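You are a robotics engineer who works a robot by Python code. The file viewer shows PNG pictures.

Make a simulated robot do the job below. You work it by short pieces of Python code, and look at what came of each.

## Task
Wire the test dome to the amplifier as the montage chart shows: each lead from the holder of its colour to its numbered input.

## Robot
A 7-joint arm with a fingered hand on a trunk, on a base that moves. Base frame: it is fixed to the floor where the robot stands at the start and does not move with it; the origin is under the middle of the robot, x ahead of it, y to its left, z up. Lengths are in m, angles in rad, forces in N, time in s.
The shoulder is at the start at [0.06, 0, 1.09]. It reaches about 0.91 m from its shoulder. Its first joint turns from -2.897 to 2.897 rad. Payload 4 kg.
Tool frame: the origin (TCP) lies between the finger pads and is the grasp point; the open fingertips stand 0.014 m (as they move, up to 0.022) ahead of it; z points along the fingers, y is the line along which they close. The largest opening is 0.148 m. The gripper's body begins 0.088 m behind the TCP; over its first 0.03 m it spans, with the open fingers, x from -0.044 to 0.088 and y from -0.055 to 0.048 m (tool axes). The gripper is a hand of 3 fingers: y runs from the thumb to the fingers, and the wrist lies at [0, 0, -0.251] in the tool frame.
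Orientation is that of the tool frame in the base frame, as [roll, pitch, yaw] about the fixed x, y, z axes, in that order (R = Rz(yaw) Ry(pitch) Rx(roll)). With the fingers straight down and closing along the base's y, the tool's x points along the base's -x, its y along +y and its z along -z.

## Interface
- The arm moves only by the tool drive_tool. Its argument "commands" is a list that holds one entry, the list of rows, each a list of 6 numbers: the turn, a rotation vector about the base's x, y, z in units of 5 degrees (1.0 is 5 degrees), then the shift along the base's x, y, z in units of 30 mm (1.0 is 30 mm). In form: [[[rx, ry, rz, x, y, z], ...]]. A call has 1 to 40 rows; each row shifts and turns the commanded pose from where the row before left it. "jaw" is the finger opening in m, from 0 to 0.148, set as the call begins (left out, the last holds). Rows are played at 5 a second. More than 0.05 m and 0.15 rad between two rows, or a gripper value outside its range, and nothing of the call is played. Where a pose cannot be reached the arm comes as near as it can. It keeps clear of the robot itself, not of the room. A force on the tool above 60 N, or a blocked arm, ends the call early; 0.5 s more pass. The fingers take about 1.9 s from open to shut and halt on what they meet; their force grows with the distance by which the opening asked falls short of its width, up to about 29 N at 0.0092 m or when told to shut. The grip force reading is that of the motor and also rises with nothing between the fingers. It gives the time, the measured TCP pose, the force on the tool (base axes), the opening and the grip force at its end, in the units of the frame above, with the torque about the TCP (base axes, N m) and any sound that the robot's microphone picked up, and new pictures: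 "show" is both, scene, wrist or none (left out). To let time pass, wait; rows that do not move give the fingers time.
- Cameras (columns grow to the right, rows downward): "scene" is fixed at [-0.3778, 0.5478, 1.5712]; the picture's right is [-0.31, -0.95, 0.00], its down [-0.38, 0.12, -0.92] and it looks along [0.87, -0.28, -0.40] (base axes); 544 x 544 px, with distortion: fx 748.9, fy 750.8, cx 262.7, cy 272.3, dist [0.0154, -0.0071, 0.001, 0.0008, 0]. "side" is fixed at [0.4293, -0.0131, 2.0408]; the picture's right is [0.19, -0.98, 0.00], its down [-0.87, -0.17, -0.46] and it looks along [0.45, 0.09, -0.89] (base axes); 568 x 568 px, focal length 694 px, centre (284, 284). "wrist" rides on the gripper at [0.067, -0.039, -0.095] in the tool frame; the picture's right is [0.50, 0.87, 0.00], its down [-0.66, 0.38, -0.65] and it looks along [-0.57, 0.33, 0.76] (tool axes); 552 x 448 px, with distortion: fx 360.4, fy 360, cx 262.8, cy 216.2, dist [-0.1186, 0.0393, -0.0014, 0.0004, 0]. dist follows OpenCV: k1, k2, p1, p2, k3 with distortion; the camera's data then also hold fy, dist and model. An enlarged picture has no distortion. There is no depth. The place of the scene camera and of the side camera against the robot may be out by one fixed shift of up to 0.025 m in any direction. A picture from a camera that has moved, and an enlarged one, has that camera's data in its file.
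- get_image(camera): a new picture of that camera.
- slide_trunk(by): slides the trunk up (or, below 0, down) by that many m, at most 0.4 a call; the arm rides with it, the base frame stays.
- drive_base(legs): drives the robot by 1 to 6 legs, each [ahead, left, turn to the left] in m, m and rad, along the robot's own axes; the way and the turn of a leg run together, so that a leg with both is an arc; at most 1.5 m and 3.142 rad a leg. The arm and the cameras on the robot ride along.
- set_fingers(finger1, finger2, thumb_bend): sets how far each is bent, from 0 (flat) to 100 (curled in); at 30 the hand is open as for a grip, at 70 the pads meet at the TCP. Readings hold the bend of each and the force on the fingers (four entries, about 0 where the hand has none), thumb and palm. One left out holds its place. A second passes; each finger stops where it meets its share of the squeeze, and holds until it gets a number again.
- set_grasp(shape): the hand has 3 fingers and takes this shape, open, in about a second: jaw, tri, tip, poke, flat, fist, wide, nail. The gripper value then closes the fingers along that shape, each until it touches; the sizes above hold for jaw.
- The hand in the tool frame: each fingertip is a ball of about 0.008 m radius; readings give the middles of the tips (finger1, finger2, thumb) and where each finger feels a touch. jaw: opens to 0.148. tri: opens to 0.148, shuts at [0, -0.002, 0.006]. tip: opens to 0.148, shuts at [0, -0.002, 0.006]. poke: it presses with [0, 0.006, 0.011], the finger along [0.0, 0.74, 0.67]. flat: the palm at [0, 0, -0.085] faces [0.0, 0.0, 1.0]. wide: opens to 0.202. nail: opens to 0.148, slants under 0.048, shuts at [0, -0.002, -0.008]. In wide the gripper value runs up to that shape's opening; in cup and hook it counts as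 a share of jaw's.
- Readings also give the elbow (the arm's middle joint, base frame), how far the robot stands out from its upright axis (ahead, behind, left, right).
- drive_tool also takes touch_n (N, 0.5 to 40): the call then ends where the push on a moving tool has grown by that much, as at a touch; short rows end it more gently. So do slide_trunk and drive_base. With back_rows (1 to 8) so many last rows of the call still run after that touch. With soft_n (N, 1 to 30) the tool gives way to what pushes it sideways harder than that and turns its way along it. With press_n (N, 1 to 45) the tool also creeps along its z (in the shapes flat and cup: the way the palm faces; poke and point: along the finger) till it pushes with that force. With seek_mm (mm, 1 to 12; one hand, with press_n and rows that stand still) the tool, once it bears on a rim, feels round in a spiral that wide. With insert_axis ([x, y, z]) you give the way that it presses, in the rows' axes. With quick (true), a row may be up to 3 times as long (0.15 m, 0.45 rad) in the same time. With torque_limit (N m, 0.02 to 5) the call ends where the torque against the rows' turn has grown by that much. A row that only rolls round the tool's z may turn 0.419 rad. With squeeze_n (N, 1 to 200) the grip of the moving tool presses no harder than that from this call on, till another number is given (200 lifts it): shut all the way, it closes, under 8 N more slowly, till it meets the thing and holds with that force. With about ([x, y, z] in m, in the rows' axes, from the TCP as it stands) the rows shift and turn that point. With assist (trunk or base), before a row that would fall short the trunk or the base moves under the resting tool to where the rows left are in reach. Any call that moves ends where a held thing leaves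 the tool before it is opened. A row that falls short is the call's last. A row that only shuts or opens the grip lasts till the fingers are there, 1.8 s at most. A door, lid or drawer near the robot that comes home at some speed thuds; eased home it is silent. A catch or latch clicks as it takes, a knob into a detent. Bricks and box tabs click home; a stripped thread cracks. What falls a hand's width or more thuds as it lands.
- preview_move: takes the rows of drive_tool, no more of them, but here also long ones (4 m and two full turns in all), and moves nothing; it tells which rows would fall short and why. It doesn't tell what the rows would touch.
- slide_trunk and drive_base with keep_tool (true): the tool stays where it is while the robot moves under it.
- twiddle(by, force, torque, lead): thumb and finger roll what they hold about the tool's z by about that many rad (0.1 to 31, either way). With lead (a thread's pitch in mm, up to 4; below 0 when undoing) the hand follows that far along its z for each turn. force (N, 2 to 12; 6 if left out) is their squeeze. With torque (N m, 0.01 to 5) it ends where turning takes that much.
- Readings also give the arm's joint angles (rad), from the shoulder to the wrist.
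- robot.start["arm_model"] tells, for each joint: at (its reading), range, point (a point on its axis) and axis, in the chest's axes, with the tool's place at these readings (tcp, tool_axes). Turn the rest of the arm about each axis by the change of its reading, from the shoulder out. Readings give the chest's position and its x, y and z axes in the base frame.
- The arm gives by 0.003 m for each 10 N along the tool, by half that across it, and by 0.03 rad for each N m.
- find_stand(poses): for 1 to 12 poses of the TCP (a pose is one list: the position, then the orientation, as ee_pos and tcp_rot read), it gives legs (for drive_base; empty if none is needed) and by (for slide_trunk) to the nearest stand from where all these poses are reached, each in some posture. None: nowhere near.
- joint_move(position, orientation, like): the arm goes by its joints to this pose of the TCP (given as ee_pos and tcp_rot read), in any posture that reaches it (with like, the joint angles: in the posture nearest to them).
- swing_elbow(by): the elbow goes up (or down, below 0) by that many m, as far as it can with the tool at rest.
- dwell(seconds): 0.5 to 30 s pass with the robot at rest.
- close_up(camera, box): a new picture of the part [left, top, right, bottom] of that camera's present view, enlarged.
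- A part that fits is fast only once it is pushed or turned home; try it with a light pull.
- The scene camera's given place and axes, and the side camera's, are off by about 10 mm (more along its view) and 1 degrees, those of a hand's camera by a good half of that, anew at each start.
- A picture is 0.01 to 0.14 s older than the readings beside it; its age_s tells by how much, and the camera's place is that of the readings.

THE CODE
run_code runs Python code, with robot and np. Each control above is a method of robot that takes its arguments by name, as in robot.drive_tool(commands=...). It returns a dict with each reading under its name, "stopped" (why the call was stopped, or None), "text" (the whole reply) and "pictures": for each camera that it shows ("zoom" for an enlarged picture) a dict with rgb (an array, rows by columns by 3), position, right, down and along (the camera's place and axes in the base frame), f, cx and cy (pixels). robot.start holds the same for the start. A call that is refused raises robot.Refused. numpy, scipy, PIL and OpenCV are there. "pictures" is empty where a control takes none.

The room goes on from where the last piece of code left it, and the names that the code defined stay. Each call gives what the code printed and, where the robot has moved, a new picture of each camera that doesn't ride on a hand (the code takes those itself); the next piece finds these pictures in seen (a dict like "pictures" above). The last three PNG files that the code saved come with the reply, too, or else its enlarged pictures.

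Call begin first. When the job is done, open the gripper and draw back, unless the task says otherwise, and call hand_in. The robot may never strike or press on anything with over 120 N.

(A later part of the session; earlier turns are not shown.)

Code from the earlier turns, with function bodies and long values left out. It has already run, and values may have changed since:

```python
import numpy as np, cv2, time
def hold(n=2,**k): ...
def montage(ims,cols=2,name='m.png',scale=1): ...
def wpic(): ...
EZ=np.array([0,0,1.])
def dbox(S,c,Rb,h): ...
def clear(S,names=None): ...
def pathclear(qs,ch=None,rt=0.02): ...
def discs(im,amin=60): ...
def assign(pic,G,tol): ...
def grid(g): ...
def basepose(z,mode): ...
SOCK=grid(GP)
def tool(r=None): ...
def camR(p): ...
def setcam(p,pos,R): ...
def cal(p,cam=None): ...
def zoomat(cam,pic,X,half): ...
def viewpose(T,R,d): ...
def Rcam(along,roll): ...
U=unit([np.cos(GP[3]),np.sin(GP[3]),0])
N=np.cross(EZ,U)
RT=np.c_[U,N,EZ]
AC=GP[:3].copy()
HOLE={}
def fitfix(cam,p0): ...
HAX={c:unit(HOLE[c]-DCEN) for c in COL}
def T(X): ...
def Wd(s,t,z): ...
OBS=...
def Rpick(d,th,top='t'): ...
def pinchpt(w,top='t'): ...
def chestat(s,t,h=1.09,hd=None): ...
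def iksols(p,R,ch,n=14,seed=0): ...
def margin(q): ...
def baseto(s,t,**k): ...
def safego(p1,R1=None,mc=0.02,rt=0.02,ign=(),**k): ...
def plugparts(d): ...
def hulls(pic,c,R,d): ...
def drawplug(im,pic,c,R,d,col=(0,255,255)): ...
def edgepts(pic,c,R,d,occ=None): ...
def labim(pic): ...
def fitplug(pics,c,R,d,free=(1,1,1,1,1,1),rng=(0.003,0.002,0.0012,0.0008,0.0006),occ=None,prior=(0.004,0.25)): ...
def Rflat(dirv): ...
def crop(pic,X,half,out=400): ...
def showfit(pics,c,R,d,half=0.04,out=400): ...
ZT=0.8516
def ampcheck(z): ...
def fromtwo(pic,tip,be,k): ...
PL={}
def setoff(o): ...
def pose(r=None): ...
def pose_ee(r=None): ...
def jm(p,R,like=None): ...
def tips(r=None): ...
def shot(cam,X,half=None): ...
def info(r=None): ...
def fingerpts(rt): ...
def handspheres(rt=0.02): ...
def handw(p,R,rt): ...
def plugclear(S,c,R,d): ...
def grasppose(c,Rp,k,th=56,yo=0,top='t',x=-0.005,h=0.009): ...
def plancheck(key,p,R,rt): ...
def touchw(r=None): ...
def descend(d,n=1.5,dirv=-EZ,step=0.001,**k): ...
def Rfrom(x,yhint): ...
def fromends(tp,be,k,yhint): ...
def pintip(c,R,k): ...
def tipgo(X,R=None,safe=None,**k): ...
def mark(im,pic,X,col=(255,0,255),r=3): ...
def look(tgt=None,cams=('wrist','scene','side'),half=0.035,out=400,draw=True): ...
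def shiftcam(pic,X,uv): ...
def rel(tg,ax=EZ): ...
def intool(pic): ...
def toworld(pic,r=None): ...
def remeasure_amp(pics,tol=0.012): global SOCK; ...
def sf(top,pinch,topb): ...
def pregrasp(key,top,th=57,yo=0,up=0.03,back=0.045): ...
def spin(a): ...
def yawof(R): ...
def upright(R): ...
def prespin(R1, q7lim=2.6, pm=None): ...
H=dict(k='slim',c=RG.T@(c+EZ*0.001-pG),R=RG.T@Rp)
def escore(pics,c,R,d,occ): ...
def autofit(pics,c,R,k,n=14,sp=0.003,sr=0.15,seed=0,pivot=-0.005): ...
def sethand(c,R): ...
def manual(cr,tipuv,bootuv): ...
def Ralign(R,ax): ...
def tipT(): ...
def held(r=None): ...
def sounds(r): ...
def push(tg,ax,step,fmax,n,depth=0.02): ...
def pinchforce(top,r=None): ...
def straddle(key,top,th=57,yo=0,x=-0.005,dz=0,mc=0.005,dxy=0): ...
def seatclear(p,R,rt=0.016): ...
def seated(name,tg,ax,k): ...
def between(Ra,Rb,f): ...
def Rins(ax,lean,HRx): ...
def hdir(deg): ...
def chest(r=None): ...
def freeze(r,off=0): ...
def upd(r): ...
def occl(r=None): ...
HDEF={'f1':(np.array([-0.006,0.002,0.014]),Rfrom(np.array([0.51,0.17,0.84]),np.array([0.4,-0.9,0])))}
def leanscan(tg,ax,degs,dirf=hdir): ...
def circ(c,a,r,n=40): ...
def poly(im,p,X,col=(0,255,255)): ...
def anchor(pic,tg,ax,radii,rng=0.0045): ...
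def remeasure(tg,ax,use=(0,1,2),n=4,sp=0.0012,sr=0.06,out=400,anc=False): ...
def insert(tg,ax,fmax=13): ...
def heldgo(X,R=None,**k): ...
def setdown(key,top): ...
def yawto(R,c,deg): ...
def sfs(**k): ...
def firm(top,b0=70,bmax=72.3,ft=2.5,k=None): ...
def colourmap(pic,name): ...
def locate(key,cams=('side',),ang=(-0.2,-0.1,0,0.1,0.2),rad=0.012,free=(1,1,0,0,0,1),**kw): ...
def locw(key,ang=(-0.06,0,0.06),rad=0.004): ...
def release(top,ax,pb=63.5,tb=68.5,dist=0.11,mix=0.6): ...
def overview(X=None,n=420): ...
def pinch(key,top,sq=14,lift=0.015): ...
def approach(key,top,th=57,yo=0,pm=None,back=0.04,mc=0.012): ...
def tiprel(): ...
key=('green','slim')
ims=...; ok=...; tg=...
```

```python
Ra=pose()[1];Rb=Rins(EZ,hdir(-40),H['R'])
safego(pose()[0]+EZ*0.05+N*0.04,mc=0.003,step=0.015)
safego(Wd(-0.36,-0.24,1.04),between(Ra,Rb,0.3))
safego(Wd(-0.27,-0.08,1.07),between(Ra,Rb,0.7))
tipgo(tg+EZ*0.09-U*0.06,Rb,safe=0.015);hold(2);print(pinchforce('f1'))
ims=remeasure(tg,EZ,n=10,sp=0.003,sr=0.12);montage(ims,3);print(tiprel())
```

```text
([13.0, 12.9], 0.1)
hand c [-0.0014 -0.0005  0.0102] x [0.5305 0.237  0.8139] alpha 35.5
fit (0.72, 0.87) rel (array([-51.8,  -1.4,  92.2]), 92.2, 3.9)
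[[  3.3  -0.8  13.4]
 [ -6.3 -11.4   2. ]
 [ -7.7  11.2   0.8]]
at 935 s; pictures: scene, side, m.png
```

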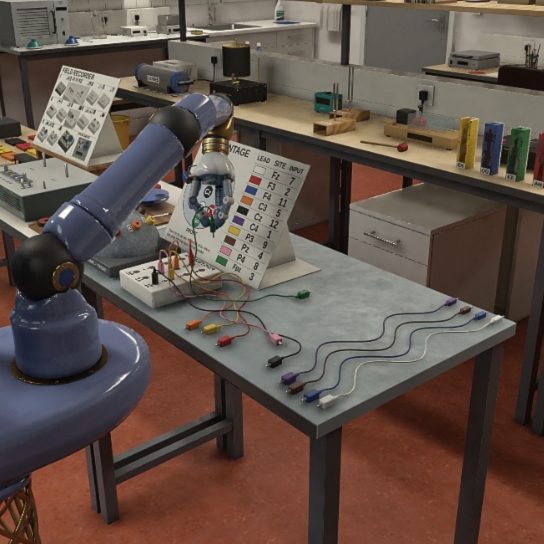

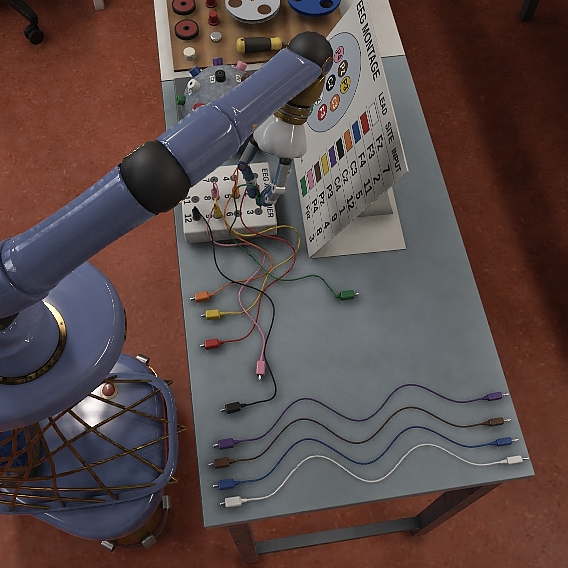

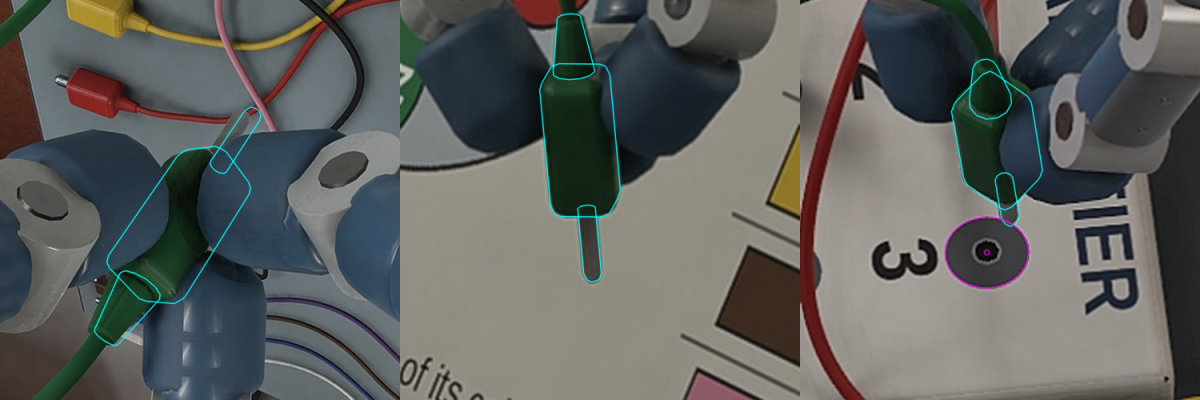

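```python
leanscan(tg,EZ,[-50,-45,-40,-35,-30])
Rb=Rins(EZ,hdir(-40),H['R'])
tipgo(tg+EZ*0.045-U*0.03,Rb,safe=0.012,step=0.015)
tipgo(tg+EZ*0.03,Rb,safe=0.012,fix=1,step=0.01);hold(2)
ims=remeasure(tg,EZ,n=4,anc=True);montage(ims+overview(n=400),3);info()
```

```text
-50 seat 0.0089 ik 0.000 [-0.33  1.25  0.66  0.7  -0.61  1.95  1.2 ] {'amp': -0.0}
-45 seat 0.0115 ik 0.000 [-0.33  1.25  0.7   0.73 -0.68  1.94  1.16] {'amp': -0.0}
-40 seat 0.0121 ik 0.000 [-0.33  1.23  0.72  0.77 -0.73  1.93  1.1 ] {'amp': -0.0}
-35 seat 0.0094 ik 0.000 [-0.33  1.22  0.74  0.82 -0.77  1.91  1.05] {'amp': -0.0}
-30 seat 0.0066 ik 0.000 [-0.33  1.2   0.75  0.87 -0.82  1.89  1.01] {'amp': -0.0}
anchor [([-1.5, 1.0], 0.85, 60), None, ([0.1, 0.0], 1.0, 60)]
hand c [-0.0021 -0.0004  0.0119] x [0.5266 0.2292 0.8187] alpha 35.0
fit (0.77, 0.92) rel (array([-0.8,  1. , 29.2]), 29.2, 0.7)
T [-0.0378 -0.0608  0.9607] F [ 0.0473 -0.0475 -0.23  ] ff [0.0, 12.8, 0.0, 0.0, 12.9, 0.0] gw 0.005 gf 13.0 q [-0.35  1.17  0.7   0.74 -0.69  2.    1.07] []
at 939 s; pictures: scene, side, m.png
```

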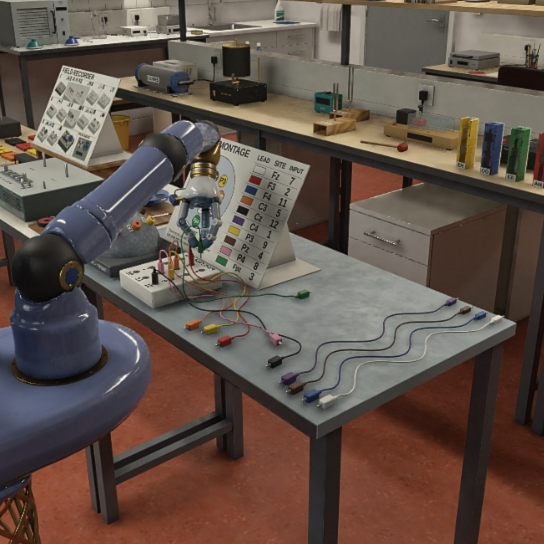

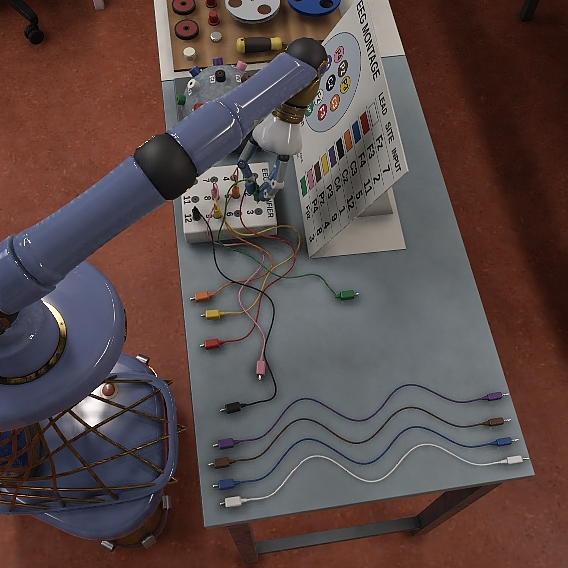

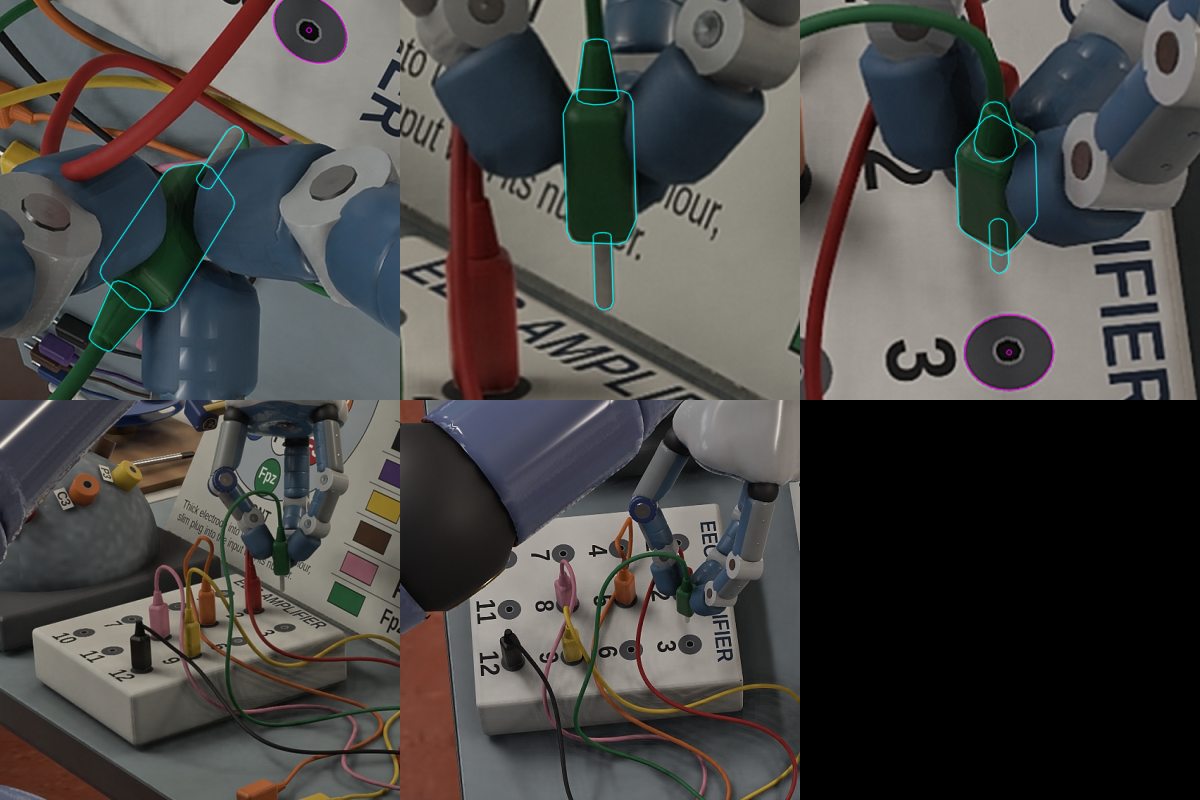

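```python
tipgo(tg+EZ*0.006,Ralign(pose()[1],EZ),fix=1,step=0.004,touch_n=4);hold(2)
ims=remeasure(tg,EZ,n=4,anc=True);montage(ims,3);info()
```

```text
anchor [([-0.8, 0.3], 0.88, 60), ([0.1, 0.0], 0.99, 60), ([0.1, 0.0], 1.0, 53)]
hand c [-0.0024 -0.0007  0.0113] x [0.5159 0.2276 0.8259] alpha 34.3
fit (0.71, 0.91) rel (array([0.3, 0.7, 6.6]), 6.6, 0.9)
T [-0.0363 -0.0612  0.9373] F [-0.119   0.5568  0.22  ] ff [0.0, 12.8, 0.0, 0.1, 12.8, 0.0] gw 0.0051 gf 12.2 q [-0.35  1.2   0.68  0.75 -0.69  1.96  1.09] []
at 941 s; pictures: scene, side, m.png
```

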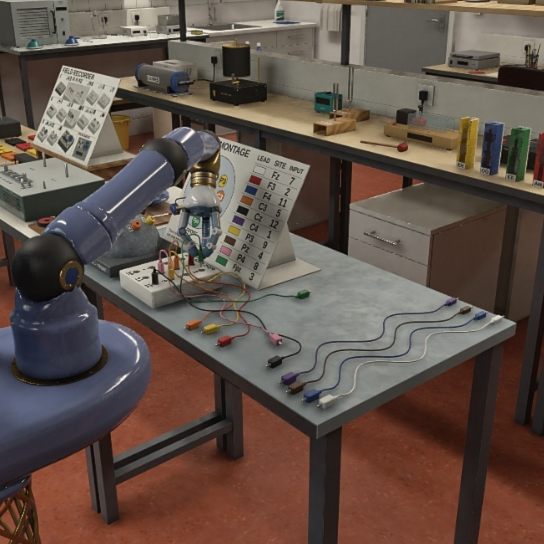

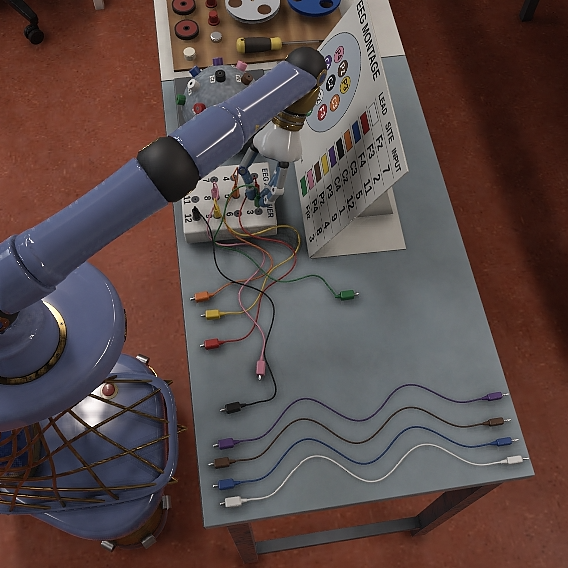

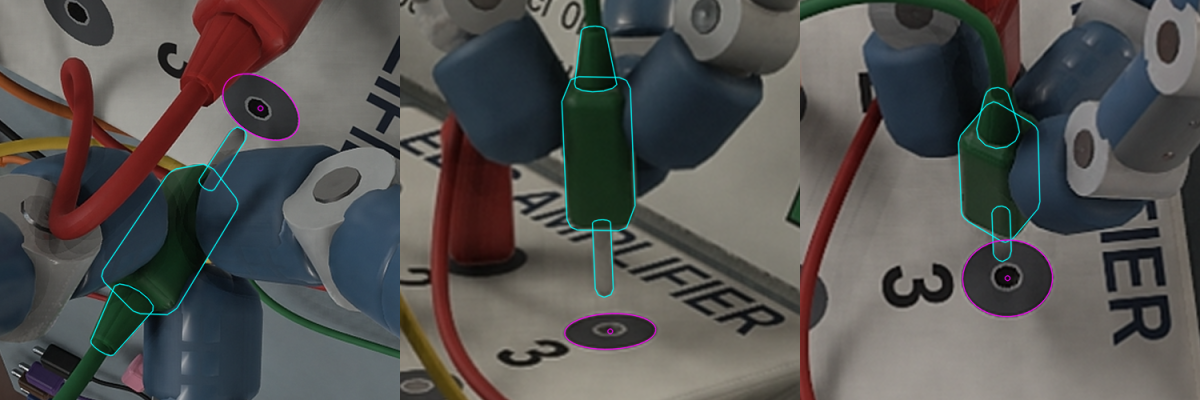

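```python
ok=insert(tg,EZ);print(ok);_,_,ims=look(tg);info()
if ok:
    ok=release('f1',EZ,pb=64.5,mix=0.3);print(ok)
    if ok:
        seated('green',tg,EZ,'slim');del PL[key]
        safego(Wd(-0.38,-0.1,1.12),upright(pose()[1]));hold(1)
        ims+=overview(n=400)
montage(ims,3)
```

```text
(array([ 0.5, -0.8,  1.7]), 1.7, 0.4)
(array([-0.5, -1. , -1. ]), -1.0, 0.4) Fax 0.4 lat 0.4 0.0 12.8 12.7  
(array([-0.7,  0.4, -3.1]), -3.1, 0.2) Fax 0.4 lat 1.2 0.0 12.7 13.1  
(array([-0.3, -0.1, -4.1]), -4.1, 0.3) Fax 2.1 lat 0.4 0.0 12.9 13.2  
(array([-1. ,  0.3, -5.9]), -5.9, 0.3) Fax 2.0 lat 0.2 0.0 13.0 13.2  
(array([-1. , -0.1, -8.3]), -8.3, 0.3) Fax 2.8 lat 0.5 0.0 13.2 13.2  
(array([-0.7,  0.4, -9.3]), -9.3, 0.3) Fax 5.6 lat 1.0 0.0 13.5 13.5  
(array([  0.2,  -0.1, -10.5]), -10.5, 0.4) Fax 7.7 lat 0.4 0.0 14.3 13.9  
(array([ -0.9,  -0.2, -13. ]), -13.0, 0.4) Fax 5.5 lat 1.4 0.0 14.1 13.9 snap 
True
T [-0.0378 -0.0616  0.9179] F [ 0.9149 -1.0454  5.5   ] ff [0.0, 14.1, 0.1, 0.1, 13.9, 0.0] gw 0.0055 gf 13.8 q [-0.33  1.2   0.67  0.81 -0.68  1.88  1.11] [('heard', 'snap')]
opened [-0.2539 -0.4422 -0.4   ] [0.0, 0.0, 0.1, 0.0, 0.0, 0.0]
up None [1.2337 0.2188 0.7   ] 
up None [-0.1578  0.1584 -0.5   ] 
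True
at 961 s; pictures: scene, side, m.png
```

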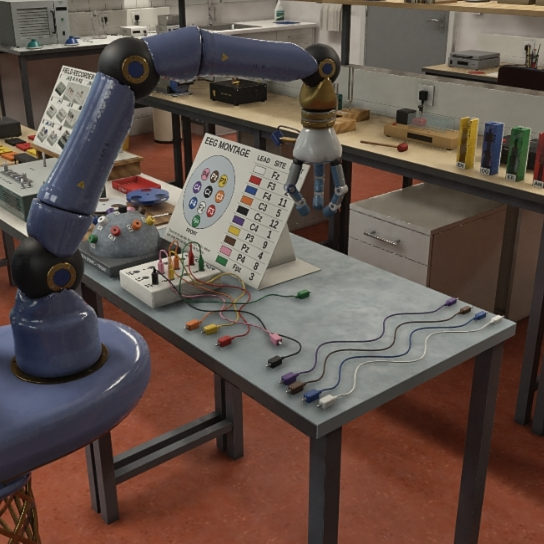

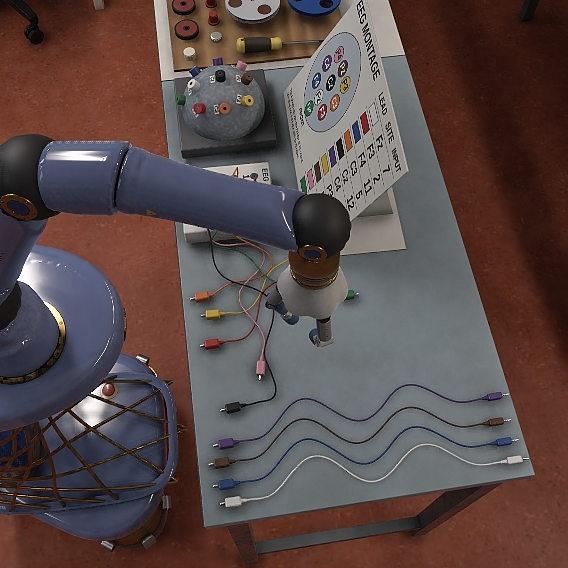

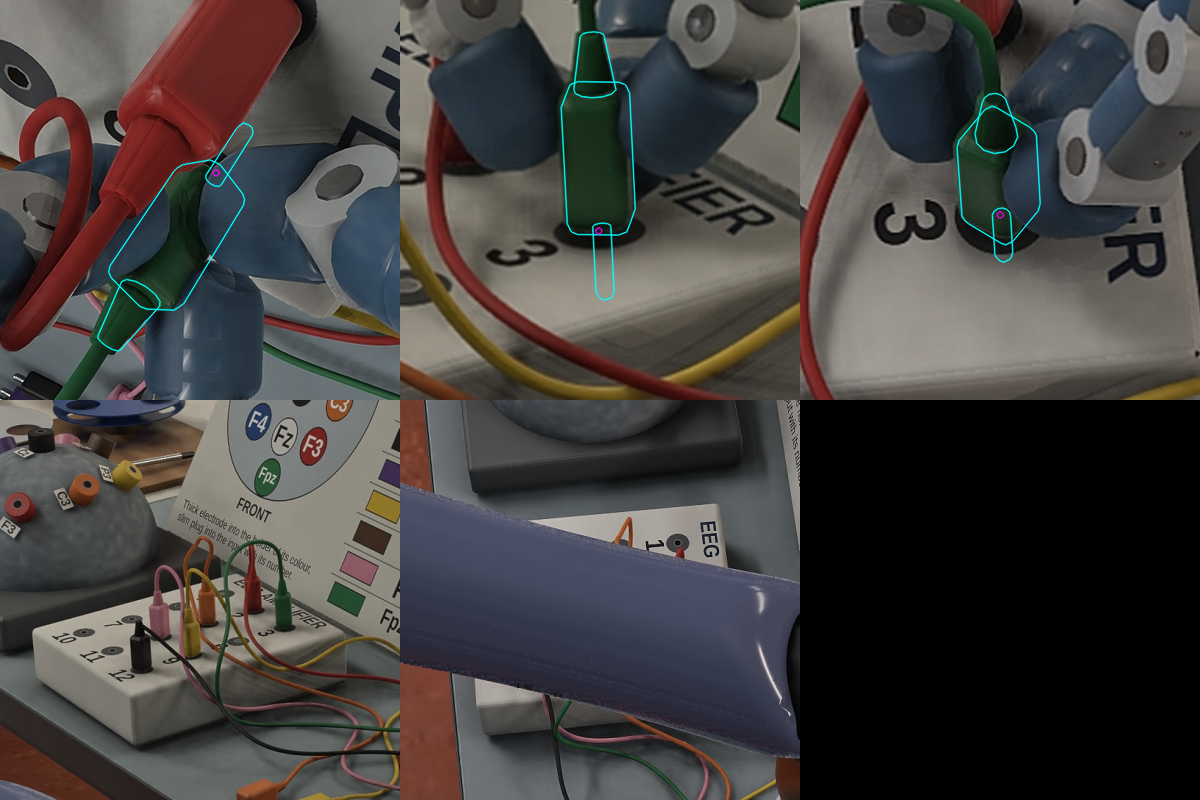

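```python
key=('purple','slim')
ims=locate(key)
pg,Rg=grasppose(*PL[key],'slim',th=57,top='f1');print(plancheck(key,pg,Rg,0.019))
for s in (-0.276,-0.35,-0.42):
    so=iksols(pg,Rg,chestat(s,0.44,chest()[0][2]),n=8);print(s,len(so),[q.round(2) for q in so[:1]])
print(chest()[0],T(chest()[0]))
H['c'],H['R']=np.array([-0.0035,-0.001,0.011]),H['R'].copy();HDEF['f1']=(H['c'].copy(),H['R'].copy())
for i,nm in ((0,'1'),(3,'4'),(6,'7'),(10,'11')):
    for dg in (-60,-40,-20,0,20,40,60,90):
        R=Rins(EZ,hdir(dg),H['R']);p=SOCK[i]-EZ*0.014-R@tipT();S=handw(p,R,0.013)
        print(nm,dg,'seat %.3f'%seatclear(p,R),{k:round(v,3) for k,v in clear(S).items() if v<0.05 and k!='amp'},[len(iksols(p,R,chestat(s,0.44,chest()[0][2]),n=4)) for s in (-0.276,-0.15,0)])
print({k:(T(HOLE[k]).round(3),(RT.T@HAX[k]).round(2)) for k in HOLE})
print(OBS['dome'],OBS['domebase'],T(OBS['domebase'][0]))
```

```text
('purple', 'slim') at [-0.4507 -0.4312  0.8571] moved [0. 0. 0.] dir -87 edge 0.71 col 0.49
({('brown', 'slim'): np.float64(0.0008)}, {'table': 0.0012})
-0.276 6 [array([ 0.5 ,  1.33,  0.5 ,  0.87,  0.46,  0.11, -0.04])]
-0.35 5 [array([ 0.41,  1.26,  0.48,  1.02,  0.42, -0.04,  0.08])]
-0.42 8 [array([ 0.25,  1.21,  0.36,  1.09,  0.42, -0.12,  0.26])]
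[0.7508 0.5684 1.0913] [-0.2753  0.4406  1.0913]
1 -60 seat 0.010 {'table': 0.046, 'dome': 0.035, 'chart': 0.045} [0, 4, 4]
1 -40 seat 0.016 {'table': 0.046, 'dome': 0.003, 'domebase': 0.043} [0, 3, 3]
1 -20 seat 0.022 {'table': 0.046, 'dome': -0.011, 'domebase': 0.035} [0, 2, 2]
1 0 seat 0.026 {'table': 0.046, 'dome': -0.0, 'domebase': 0.032} [1, 1, 1]
1 20 seat 0.023 {'table': 0.046, 'dome': 0.022, 'domebase': 0.033} [1, 1, 1]
1 40 seat 0.016 {'table': 0.046, 'dome': 0.031, 'domebase': 0.039} [1, 1, 4]
1 60 seat 0.010 {'table': 0.046, 'dome': 0.048} [4, 4, 4]
1 90 seat 0.000 {'table': 0.046} [4, 4, 4]
4 -60 seat 0.010 {'table': 0.046, 'dome': 0.012} [0, 4, 4]
4 -40 seat 0.016 {'table': 0.046, 'dome': -0.011, 'domebase': 0.043} [3, 3, 3]
4 -20 seat 0.021 {'table': 0.046, 'dome': -0.011, 'domebase': 0.035} [2, 2, 2]
4 0 seat 0.026 {'table': 0.046, 'dome': 0.013, 'domebase': 0.032} [1, 1, 1]
4 20 seat 0.023 {'table': 0.046, 'dome': 0.021, 'domebase': 0.033} [1, 1, 1]
4 40 seat 0.015 {'table': 0.046, 'dome': 0.035, 'domebase': 0.039} [1, 1, 4]
4 60 seat 0.010 {'table': 0.046} [4, 4, 4]
4 90 seat 0.000 {'table': 0.046} [4, 4, 0]
7 -60 seat 0.010 {'table': 0.046, 'dome': -0.003} [4, 4, 4]
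7 -40 seat 0.016 {'table': 0.046, 'dome': -0.013, 'domebase': 0.042} [3, 3, 3]
7 -20 seat 0.021 {'table': 0.046, 'dome': 0.003, 'domebase': 0.035} [2, 2, 2]
7 0 seat 0.026 {'table': 0.046, 'dome': 0.02, 'domebase': 0.032} [1, 1, 1]
7 20 seat 0.023 {'table': 0.046, 'dome': 0.031, 'domebase': 0.033} [1, 1, 1]
7 40 seat 0.018 {'table': 0.046, 'dome': 0.049, 'domebase': 0.039} [1, 1, 4]
7 60 seat 0.010 {'table': 0.046} [1, 4, 0]
7 90 seat -0.000 {'table': 0.046} [4, 4, 0]
11 -60 seat 0.001 {'table': 0.046, 'dome': 0.026} [4, 4, 4]
11 -40 seat 0.012 {'table': 0.046, 'dome': 0.026} [3, 3, 3]
11 -20 seat 0.005 {'table': 0.046, 'dome': 0.049} [2, 2, 2]
11 0 seat 0.003 {'table': 0.046} [1, 1, 1]
11 20 seat 0.006 {'table': 0.046} [1, 1, 1]
11 40 seat 0.011 {'table': 0.046} [1, 1, 0]
11 60 seat 0.010 {'table': 0.046} [1, 4, 0]
11 90 seat -0.000 {'table': 0.046} [4, 0, 0]
{'orange': (array([ 0.163, -0.013,  0.96 ]), array([-0.67, -0.03,  0.74])), 'red': (array([0.175, 0.041, 0.952]), array([-0.55,  0.51,  0.66])), 'pink': (array([ 0.283, -0.063,  0.954]), array([ 0.52, -0.52,  0.68])), 'black': (array([ 0.23 , -0.011,  0.986]), array([-0.  , -0.01,  1.  ])), 'green': (array([0.228, 0.082, 0.925]), array([-0.03,  0.92,  0.39])), 'purple': (array([ 0.299, -0.01 ,  0.959]), array([0.68, 0.01, 0.73])), 'brown': (array([ 0.232, -0.068,  0.968]), array([ 0.02, -0.57,  0.82])), 'blue': (array([0.283, 0.044, 0.952]), array([0.52, 0.54, 0.66])), 'white': (array([0.229, 0.049, 0.966]), array([-0.02,  0.59,  0.81])), 'yellow': (array([ 0.181, -0.064,  0.955]), array([-0.49, -0.53,  0.69]))}
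(array([1.3739, 0.3015, 0.8853]), 0.101) (array([1.3736, 0.301 , 0.868 ]), array([[ 0.948 , -0.3182,  0.    ],
       [ 0.3182,  0.948 ,  0.    ],
       [ 0.    ,  0.    ,  1.    ]]), array([0.105, 0.105, 0.018])) [ 0.23  -0.011  0.868]
at 961 s; pictures: 1326_zoom.png
```

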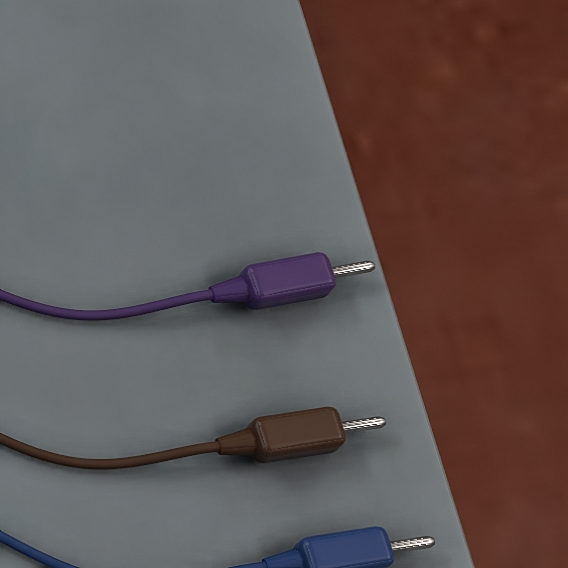

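```python
def yoscan(key,yos=(-20,-12,-6,0,6,12,20),ths=(57,50)):
    for th in ths:
        print(th,[(yo,{k[0]:round(float(v),4) for k,v in plancheck(key,*grasppose(*PL[key],key[1],th=th,yo=yo,top='f1'),0.019 if key[1]=='slim' else 0.021)[0].items()}) for yo in yos])
locate(('brown','slim'));yoscan(key)
```

```text
('brown', 'slim') at [-0.4955 -0.4221  0.8571] moved [ 0. -0.  0.] dir -89 edge 0.59 col 0.73
57 [(-20, {}), (-12, {'brown': 0.0068}), (-6, {'brown': 0.0042}), (0, {'brown': 0.0008}), (6, {'brown': -0.002}), (12, {'brown': -0.0051}), (20, {'brown': -0.0055})]
50 [(-20, {}), (-12, {'brown': 0.0067}), (-6, {'brown': 0.0043}), (0, {'brown': 0.0012}), (6, {'brown': -0.0008}), (12, {'brown': -0.0022}), (20, {'brown': -0.0034})]
at 961 s; pictures: 1327_zoom.png
```

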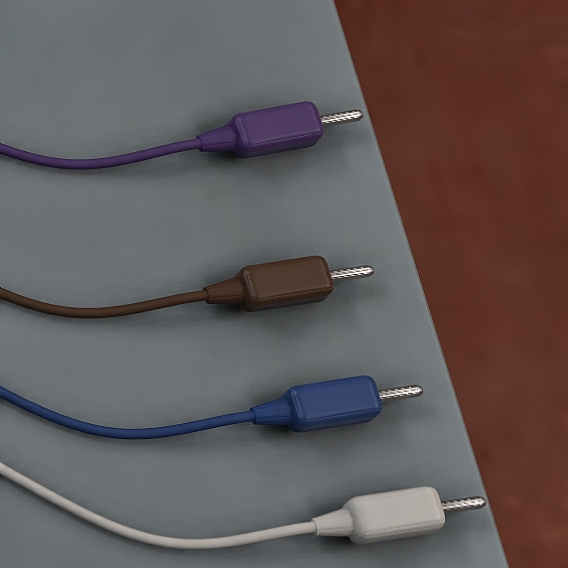

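```python
ims=approach(key,'f1',57,-7,pm=Wd(-0.40,-0.2,1.06))
ok=straddle(key,'f1',57,-7,x=-0.0055);print(ok)
if ok:
    ok=pinch(key,'f1');print(ok)
    H['c'],H['R']=HDEF['f1']
    ims+=look()[2];info()
montage(ims,4)
```

```text
check ({('brown', 'slim'): np.float64(0.0046)}, {'table': 0.0007})
T [-0.4511 -0.3859  0.9008] F [ 0.1964  0.1767 -0.05  ] ff [0.1, 0.0, 0.1, 0.0, 0.1, 0.1] gw 0.0227 gf 0.0 q [ 0.58  1.14  0.54  1.22  0.51 -0.12  0.01] []
('purple', 'slim') at [-0.45   -0.4292  0.8551] moved [0.7 2.  0. ] dir -86 edge 0.75 col 0.25
straddle tips z [0.8577 0.8574] touch [None, None, array([-0.4362, -0.4295,  0.8479])] [0.1, 0.0, 0.0, 0.1, 1.7, 0.0]
True
narrow ([2.1, 2.1], 0.0)
shut ([6.6, 6.7], 0.6) [[0.0042, 0.002, 0.0012], [-0.0095, 0.008, 0.005], [0.0, -0.0135, 0.0047]]
frozen ([7.8, 7.8], 0.0) [None, array([-0.4574, -0.4246,  0.8593]), array([-0.4452, -0.4256,  0.8585])]
lifted ([7.6, 7.8], 0.0) [[0.0089, 0.0043, 0.0044], [-0.0095, 0.008, 0.005], [0.0, -0.0135, 0.0047]] 
True
T [-0.4511 -0.4235  0.8793] F [-0.1419  0.2058 -0.04  ] ff [0.0, 7.6, 0.0, 0.0, 7.8, 0.1] gw 0.0047 gf 7.9 q [0.44 1.26 0.39 0.95 0.56 0.   0.03] []
at 985 s; pictures: scene, side, m.png
```

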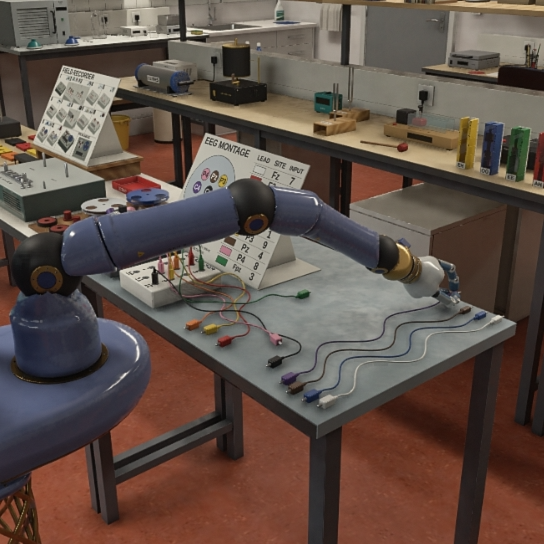

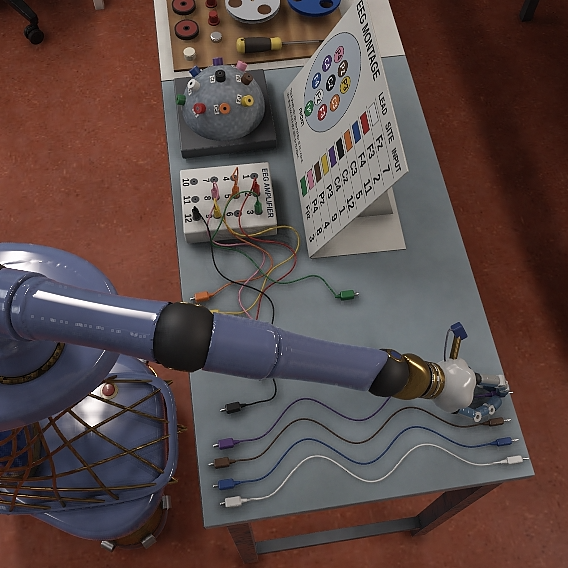

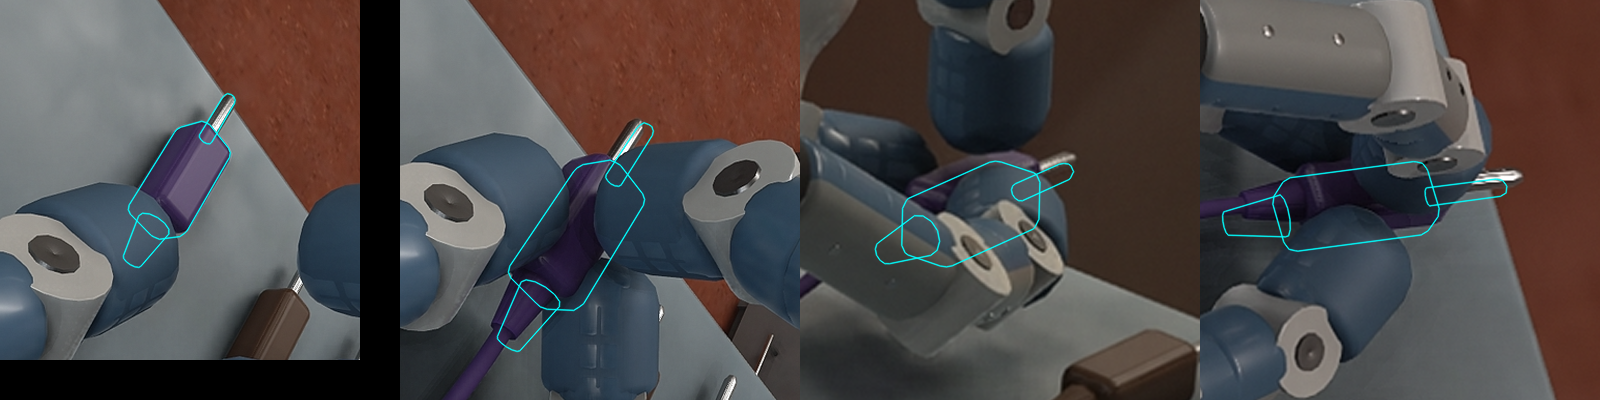

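```python
def via(pts,R=None,**k):
    for P in pts:
        r=safego(Wd(*P),R,**k)
        if r['stopped']:raise RuntimeError('stopped')
    return r
via([(-0.452,-0.405,0.94)],mc=0.003,step=0.02)
via([(-0.455,-0.36,1.04),(-0.46,-0.27,1.17),(-0.46,-0.13,1.29),(-0.46,-0.04,1.35)],step=0.02);hold(2);info()
```

```text
T [-0.4594 -0.0402  1.35  ] F [ 0.0507  0.0568 -0.39  ] ff [0.0, 7.7, 0.0, 0.0, 7.6, 0.0] gw 0.0046 gf 7.9 q [ 0.8  -0.26  0.09  1.76  0.74  0.89  0.14] []
at 996 s; pictures: scene, side
```

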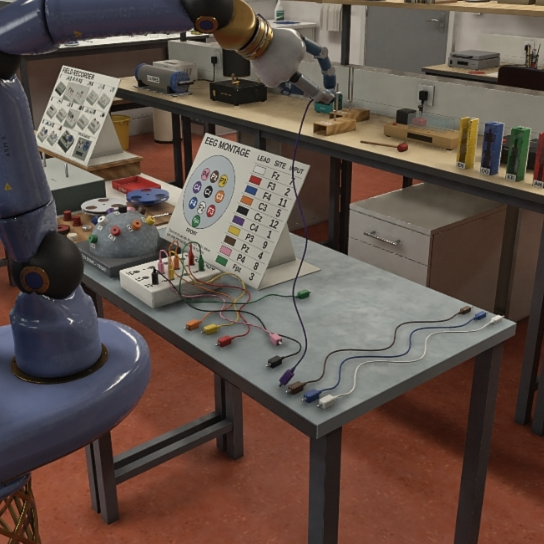

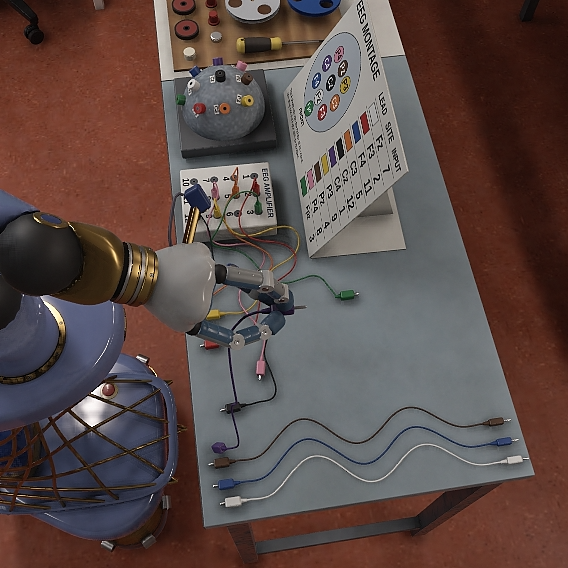

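```python
via([(-0.465,-0.01,1.385),(-0.46,-0.01,1.42)],step=0.008);hold(3)
via([(-0.32,-0.22,1.42)],step=0.012);hold(8);info()
montage([shot('scene',Wd(-0.32,-0.18,0.9),80),shot('side',Wd(-0.32,-0.18,0.9),80)],2)
```

```text
T [-0.3187 -0.2208  1.4197] F [-0.1232  0.0414 -0.28  ] ff [0.0, 7.7, 0.0, 0.0, 7.7, 0.1] gw 0.0047 gf 7.8 q [ 0.55  0.21  0.62  1.06 -0.21  0.9   1.14] []
at 1009 s; pictures: scene, side, m.png
```

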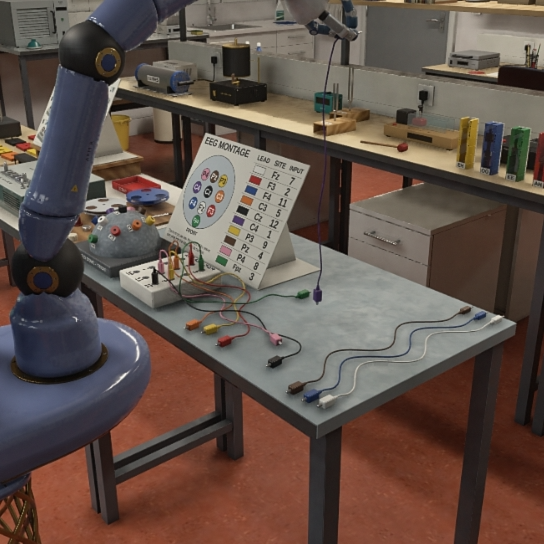

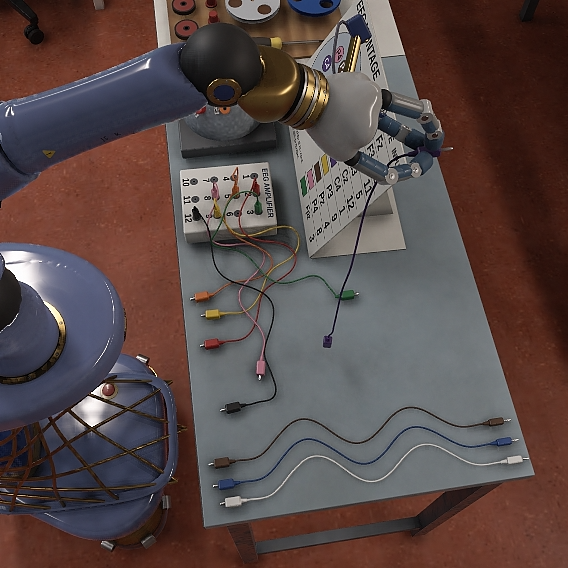

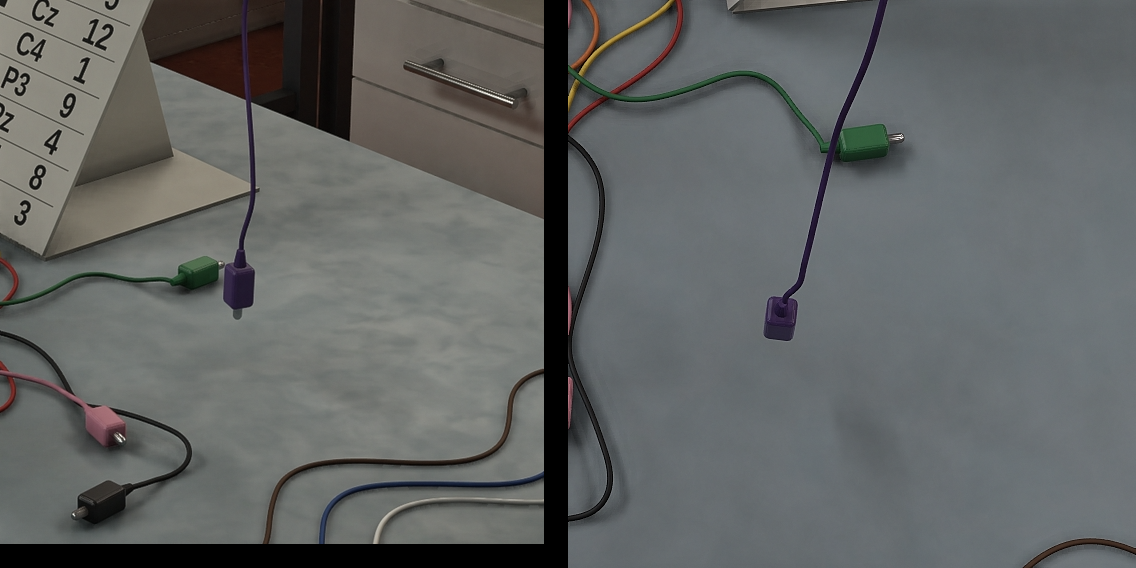

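```python
via([(-0.32,-0.215,1.385)],step=0.004);via([(-0.30,-0.17,1.36),(-0.27,-0.12,1.32)],step=0.008)
via([(-0.22,-0.06,1.26),(-0.16,-0.03,1.19)],step=0.015);hold(2);info()
```

```text
T [-0.1586 -0.0294  1.1902] F [-0.3729  0.1146 -0.65  ] ff [0.0, 7.7, 0.1, 0.0, 7.6, 0.1] gw 0.0047 gf 8.0 q [ 0.35 -0.46  0.68  2.31 -0.39  0.3   1.84] []
at 1024 s; pictures: scene, side
```

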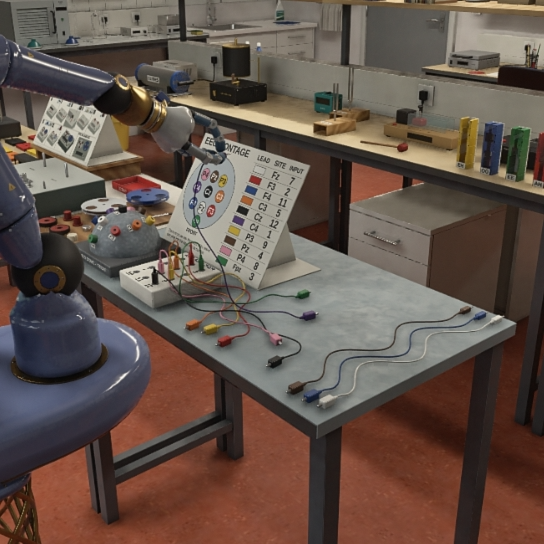

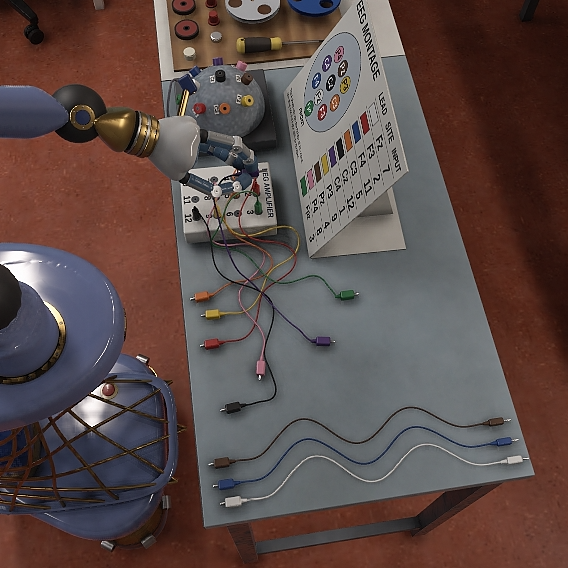

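```python
tg=SOCK[0];Ra=pose()[1];Rb=Rins(EZ,hdir(30),H['R'])
safego(Wd(-0.15,-0.04,1.16),between(Ra,Rb,0.5));safego(Wd(-0.12,-0.04,1.10),Rb);hold(1);info()
r=baseto(-0.03,0.44,keep_tool=True);hold(2);info();print(T(chest()[0]))
```

```text
T [-0.1192 -0.0401  1.1011] F [-0.345  -0.1479 -0.43  ] ff [0.0, 7.7, 0.0, 0.0, 7.7, 0.0] gw 0.0047 gf 8.1 q [-0.32  0.33  0.44  1.67 -0.73  1.39  0.04] []
T [-0.1203 -0.0407  1.1024] F [-0.0063  0.0127  0.    ] ff [0.0, 7.7, 0.1, 0.1, 7.7, 0.0] gw 0.0047 gf 8.0 q [ 0.08  0.03  0.18  2.02 -0.7   0.94 -0.46] []
[-0.0294  0.4389  1.092 ]
at 1036 s; pictures: scene, side
```

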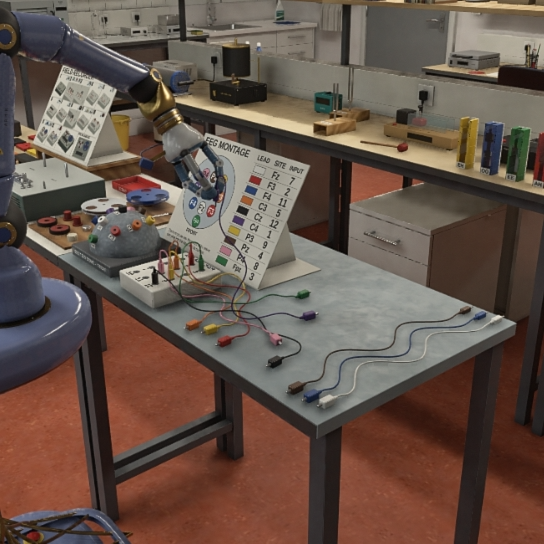

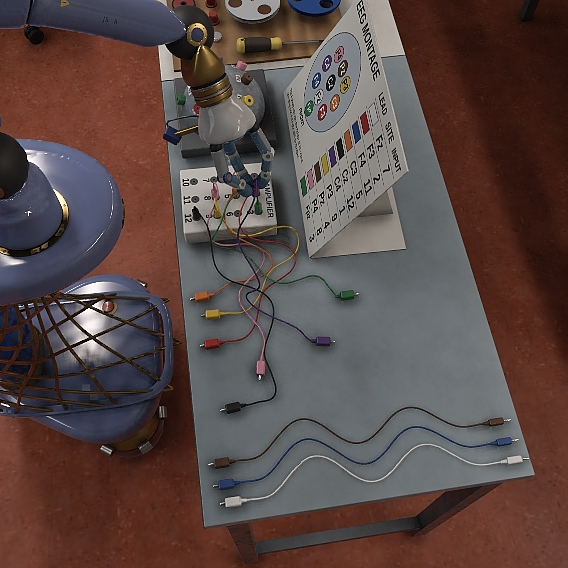

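```python
tipgo(tg+EZ*0.11-U*0.03-N*0.025,Rb,safe=0.015,step=0.015);hold(2)
ims=remeasure(tg,EZ,n=10,sp=0.003,sr=0.12);print(tiprel());leanscan(tg,EZ,[20,30,40,50])
montage(ims+overview(n=400),3)
```

```text
hand c [-0.0036 -0.0017  0.0121] x [0.5777 0.2956 0.7608] alpha 40.5
fit (0.66, 0.85) rel (array([-28.2, -25. , 108.3]), 108.3, 6.5)
[[  3.2   1.2  15.5]
 [ -6.3 -11.1   4.8]
 [ -7.   12.3   2.4]]
20 seat 0.0247 ik 0.000 [-0.37  0.63  0.24  1.9  -0.97  1.09  0.43] {'amp': -0.001, 'dome': 0.013, 'domebase': 0.027}
30 seat 0.0210 ik 0.000 [-0.36  0.57  0.25  2.02 -1.09  0.99  0.41] {'amp': -0.001, 'dome': 0.017, 'domebase': 0.029}
40 seat 0.0177 ik 0.000 [-0.35  0.51  0.25  2.14 -1.23  0.88  0.4 ] {'amp': -0.001, 'dome': 0.026}
50 seat 0.0153 ik 0.000 [-0.33  0.45  0.24  2.24 -1.4   0.78  0.4 ] {'amp': -0.001}
at 1040 s; pictures: scene, side, m.png
```

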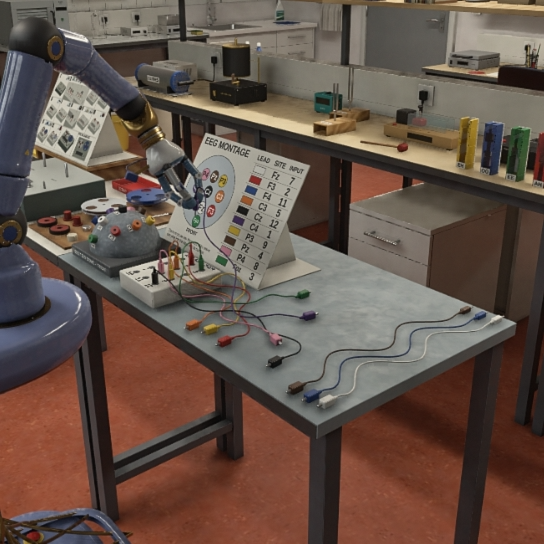

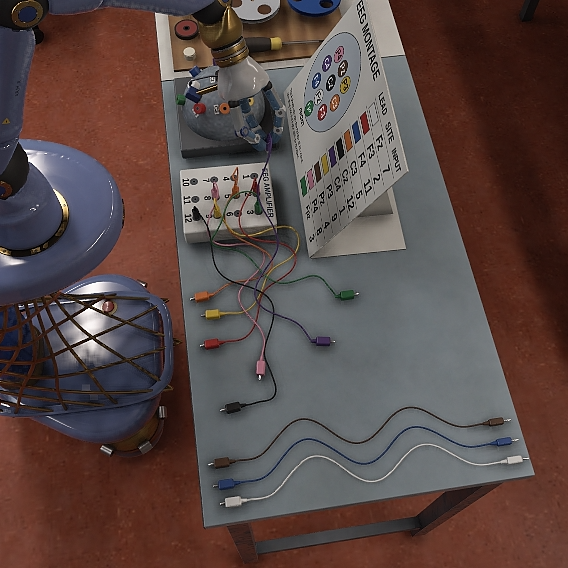

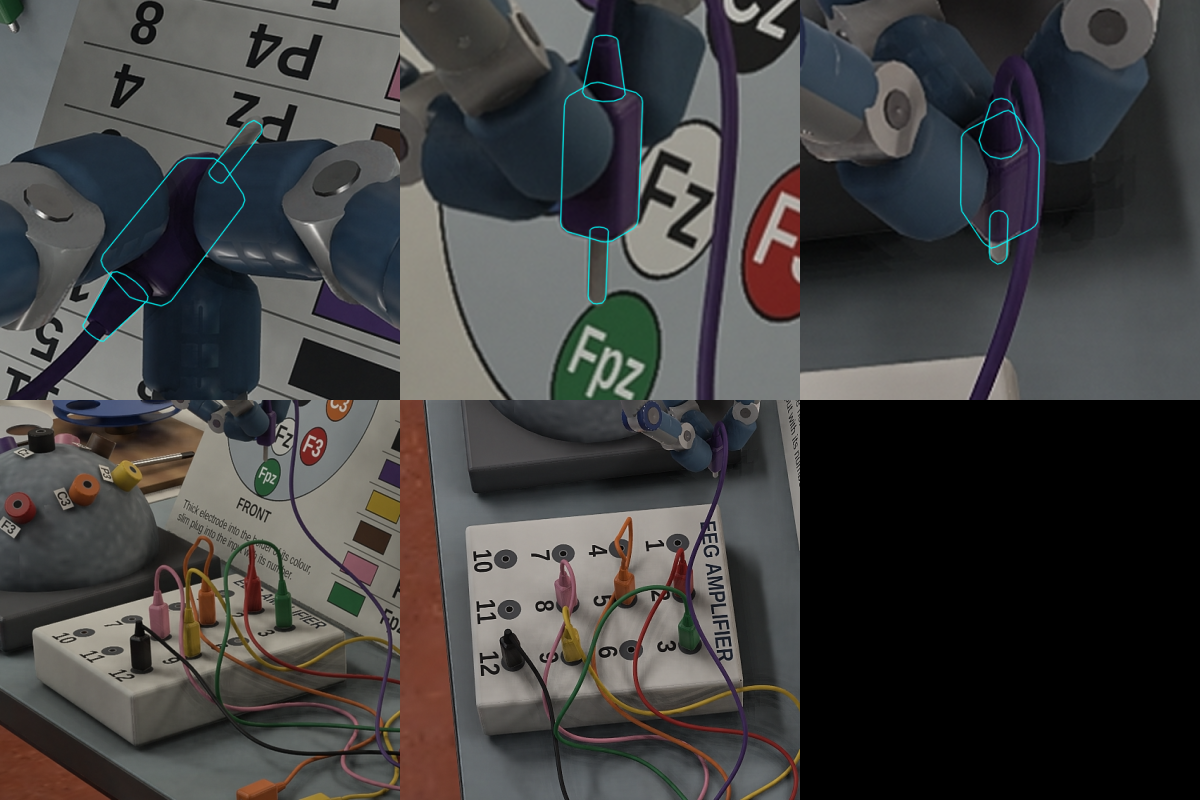

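```python
Rb=Rins(EZ,hdir(43),H['R'])
tipgo(tg+EZ*0.06-N*0.012,Rb,safe=0.012,step=0.012)
tipgo(tg+EZ*0.03,Rb,safe=0.012,step=0.008)
tipgo(tg+EZ*0.007,Rb,fix=1,step=0.004,touch_n=4);hold(2)
ims=remeasure(tg,EZ,n=4,anc=True);montage(ims,3);info()
```

```text
anchor [([1.0, -0.1], 0.99, 60), ([0.6, 0.1], 0.72, 60), ([0.1, 0.6], 0.87, 60)]
hand c [-0.0032 -0.0026  0.0121] x [0.5933 0.2825 0.7538] alpha 41.1
fit (0.65, 0.97) rel (array([-0.7,  1.3,  7.6]), 7.6, 1.0)
T [ 0.0483 -0.0489  0.937 ] F [ 0.1518  0.0123 -0.17  ] ff [0.0, 7.6, 0.1, 0.1, 7.7, 0.0] gw 0.0047 gf 7.1 q [-0.33  0.44  0.26  2.17 -1.23  0.87  0.33] []
at 1045 s; pictures: scene, side, m.png
```

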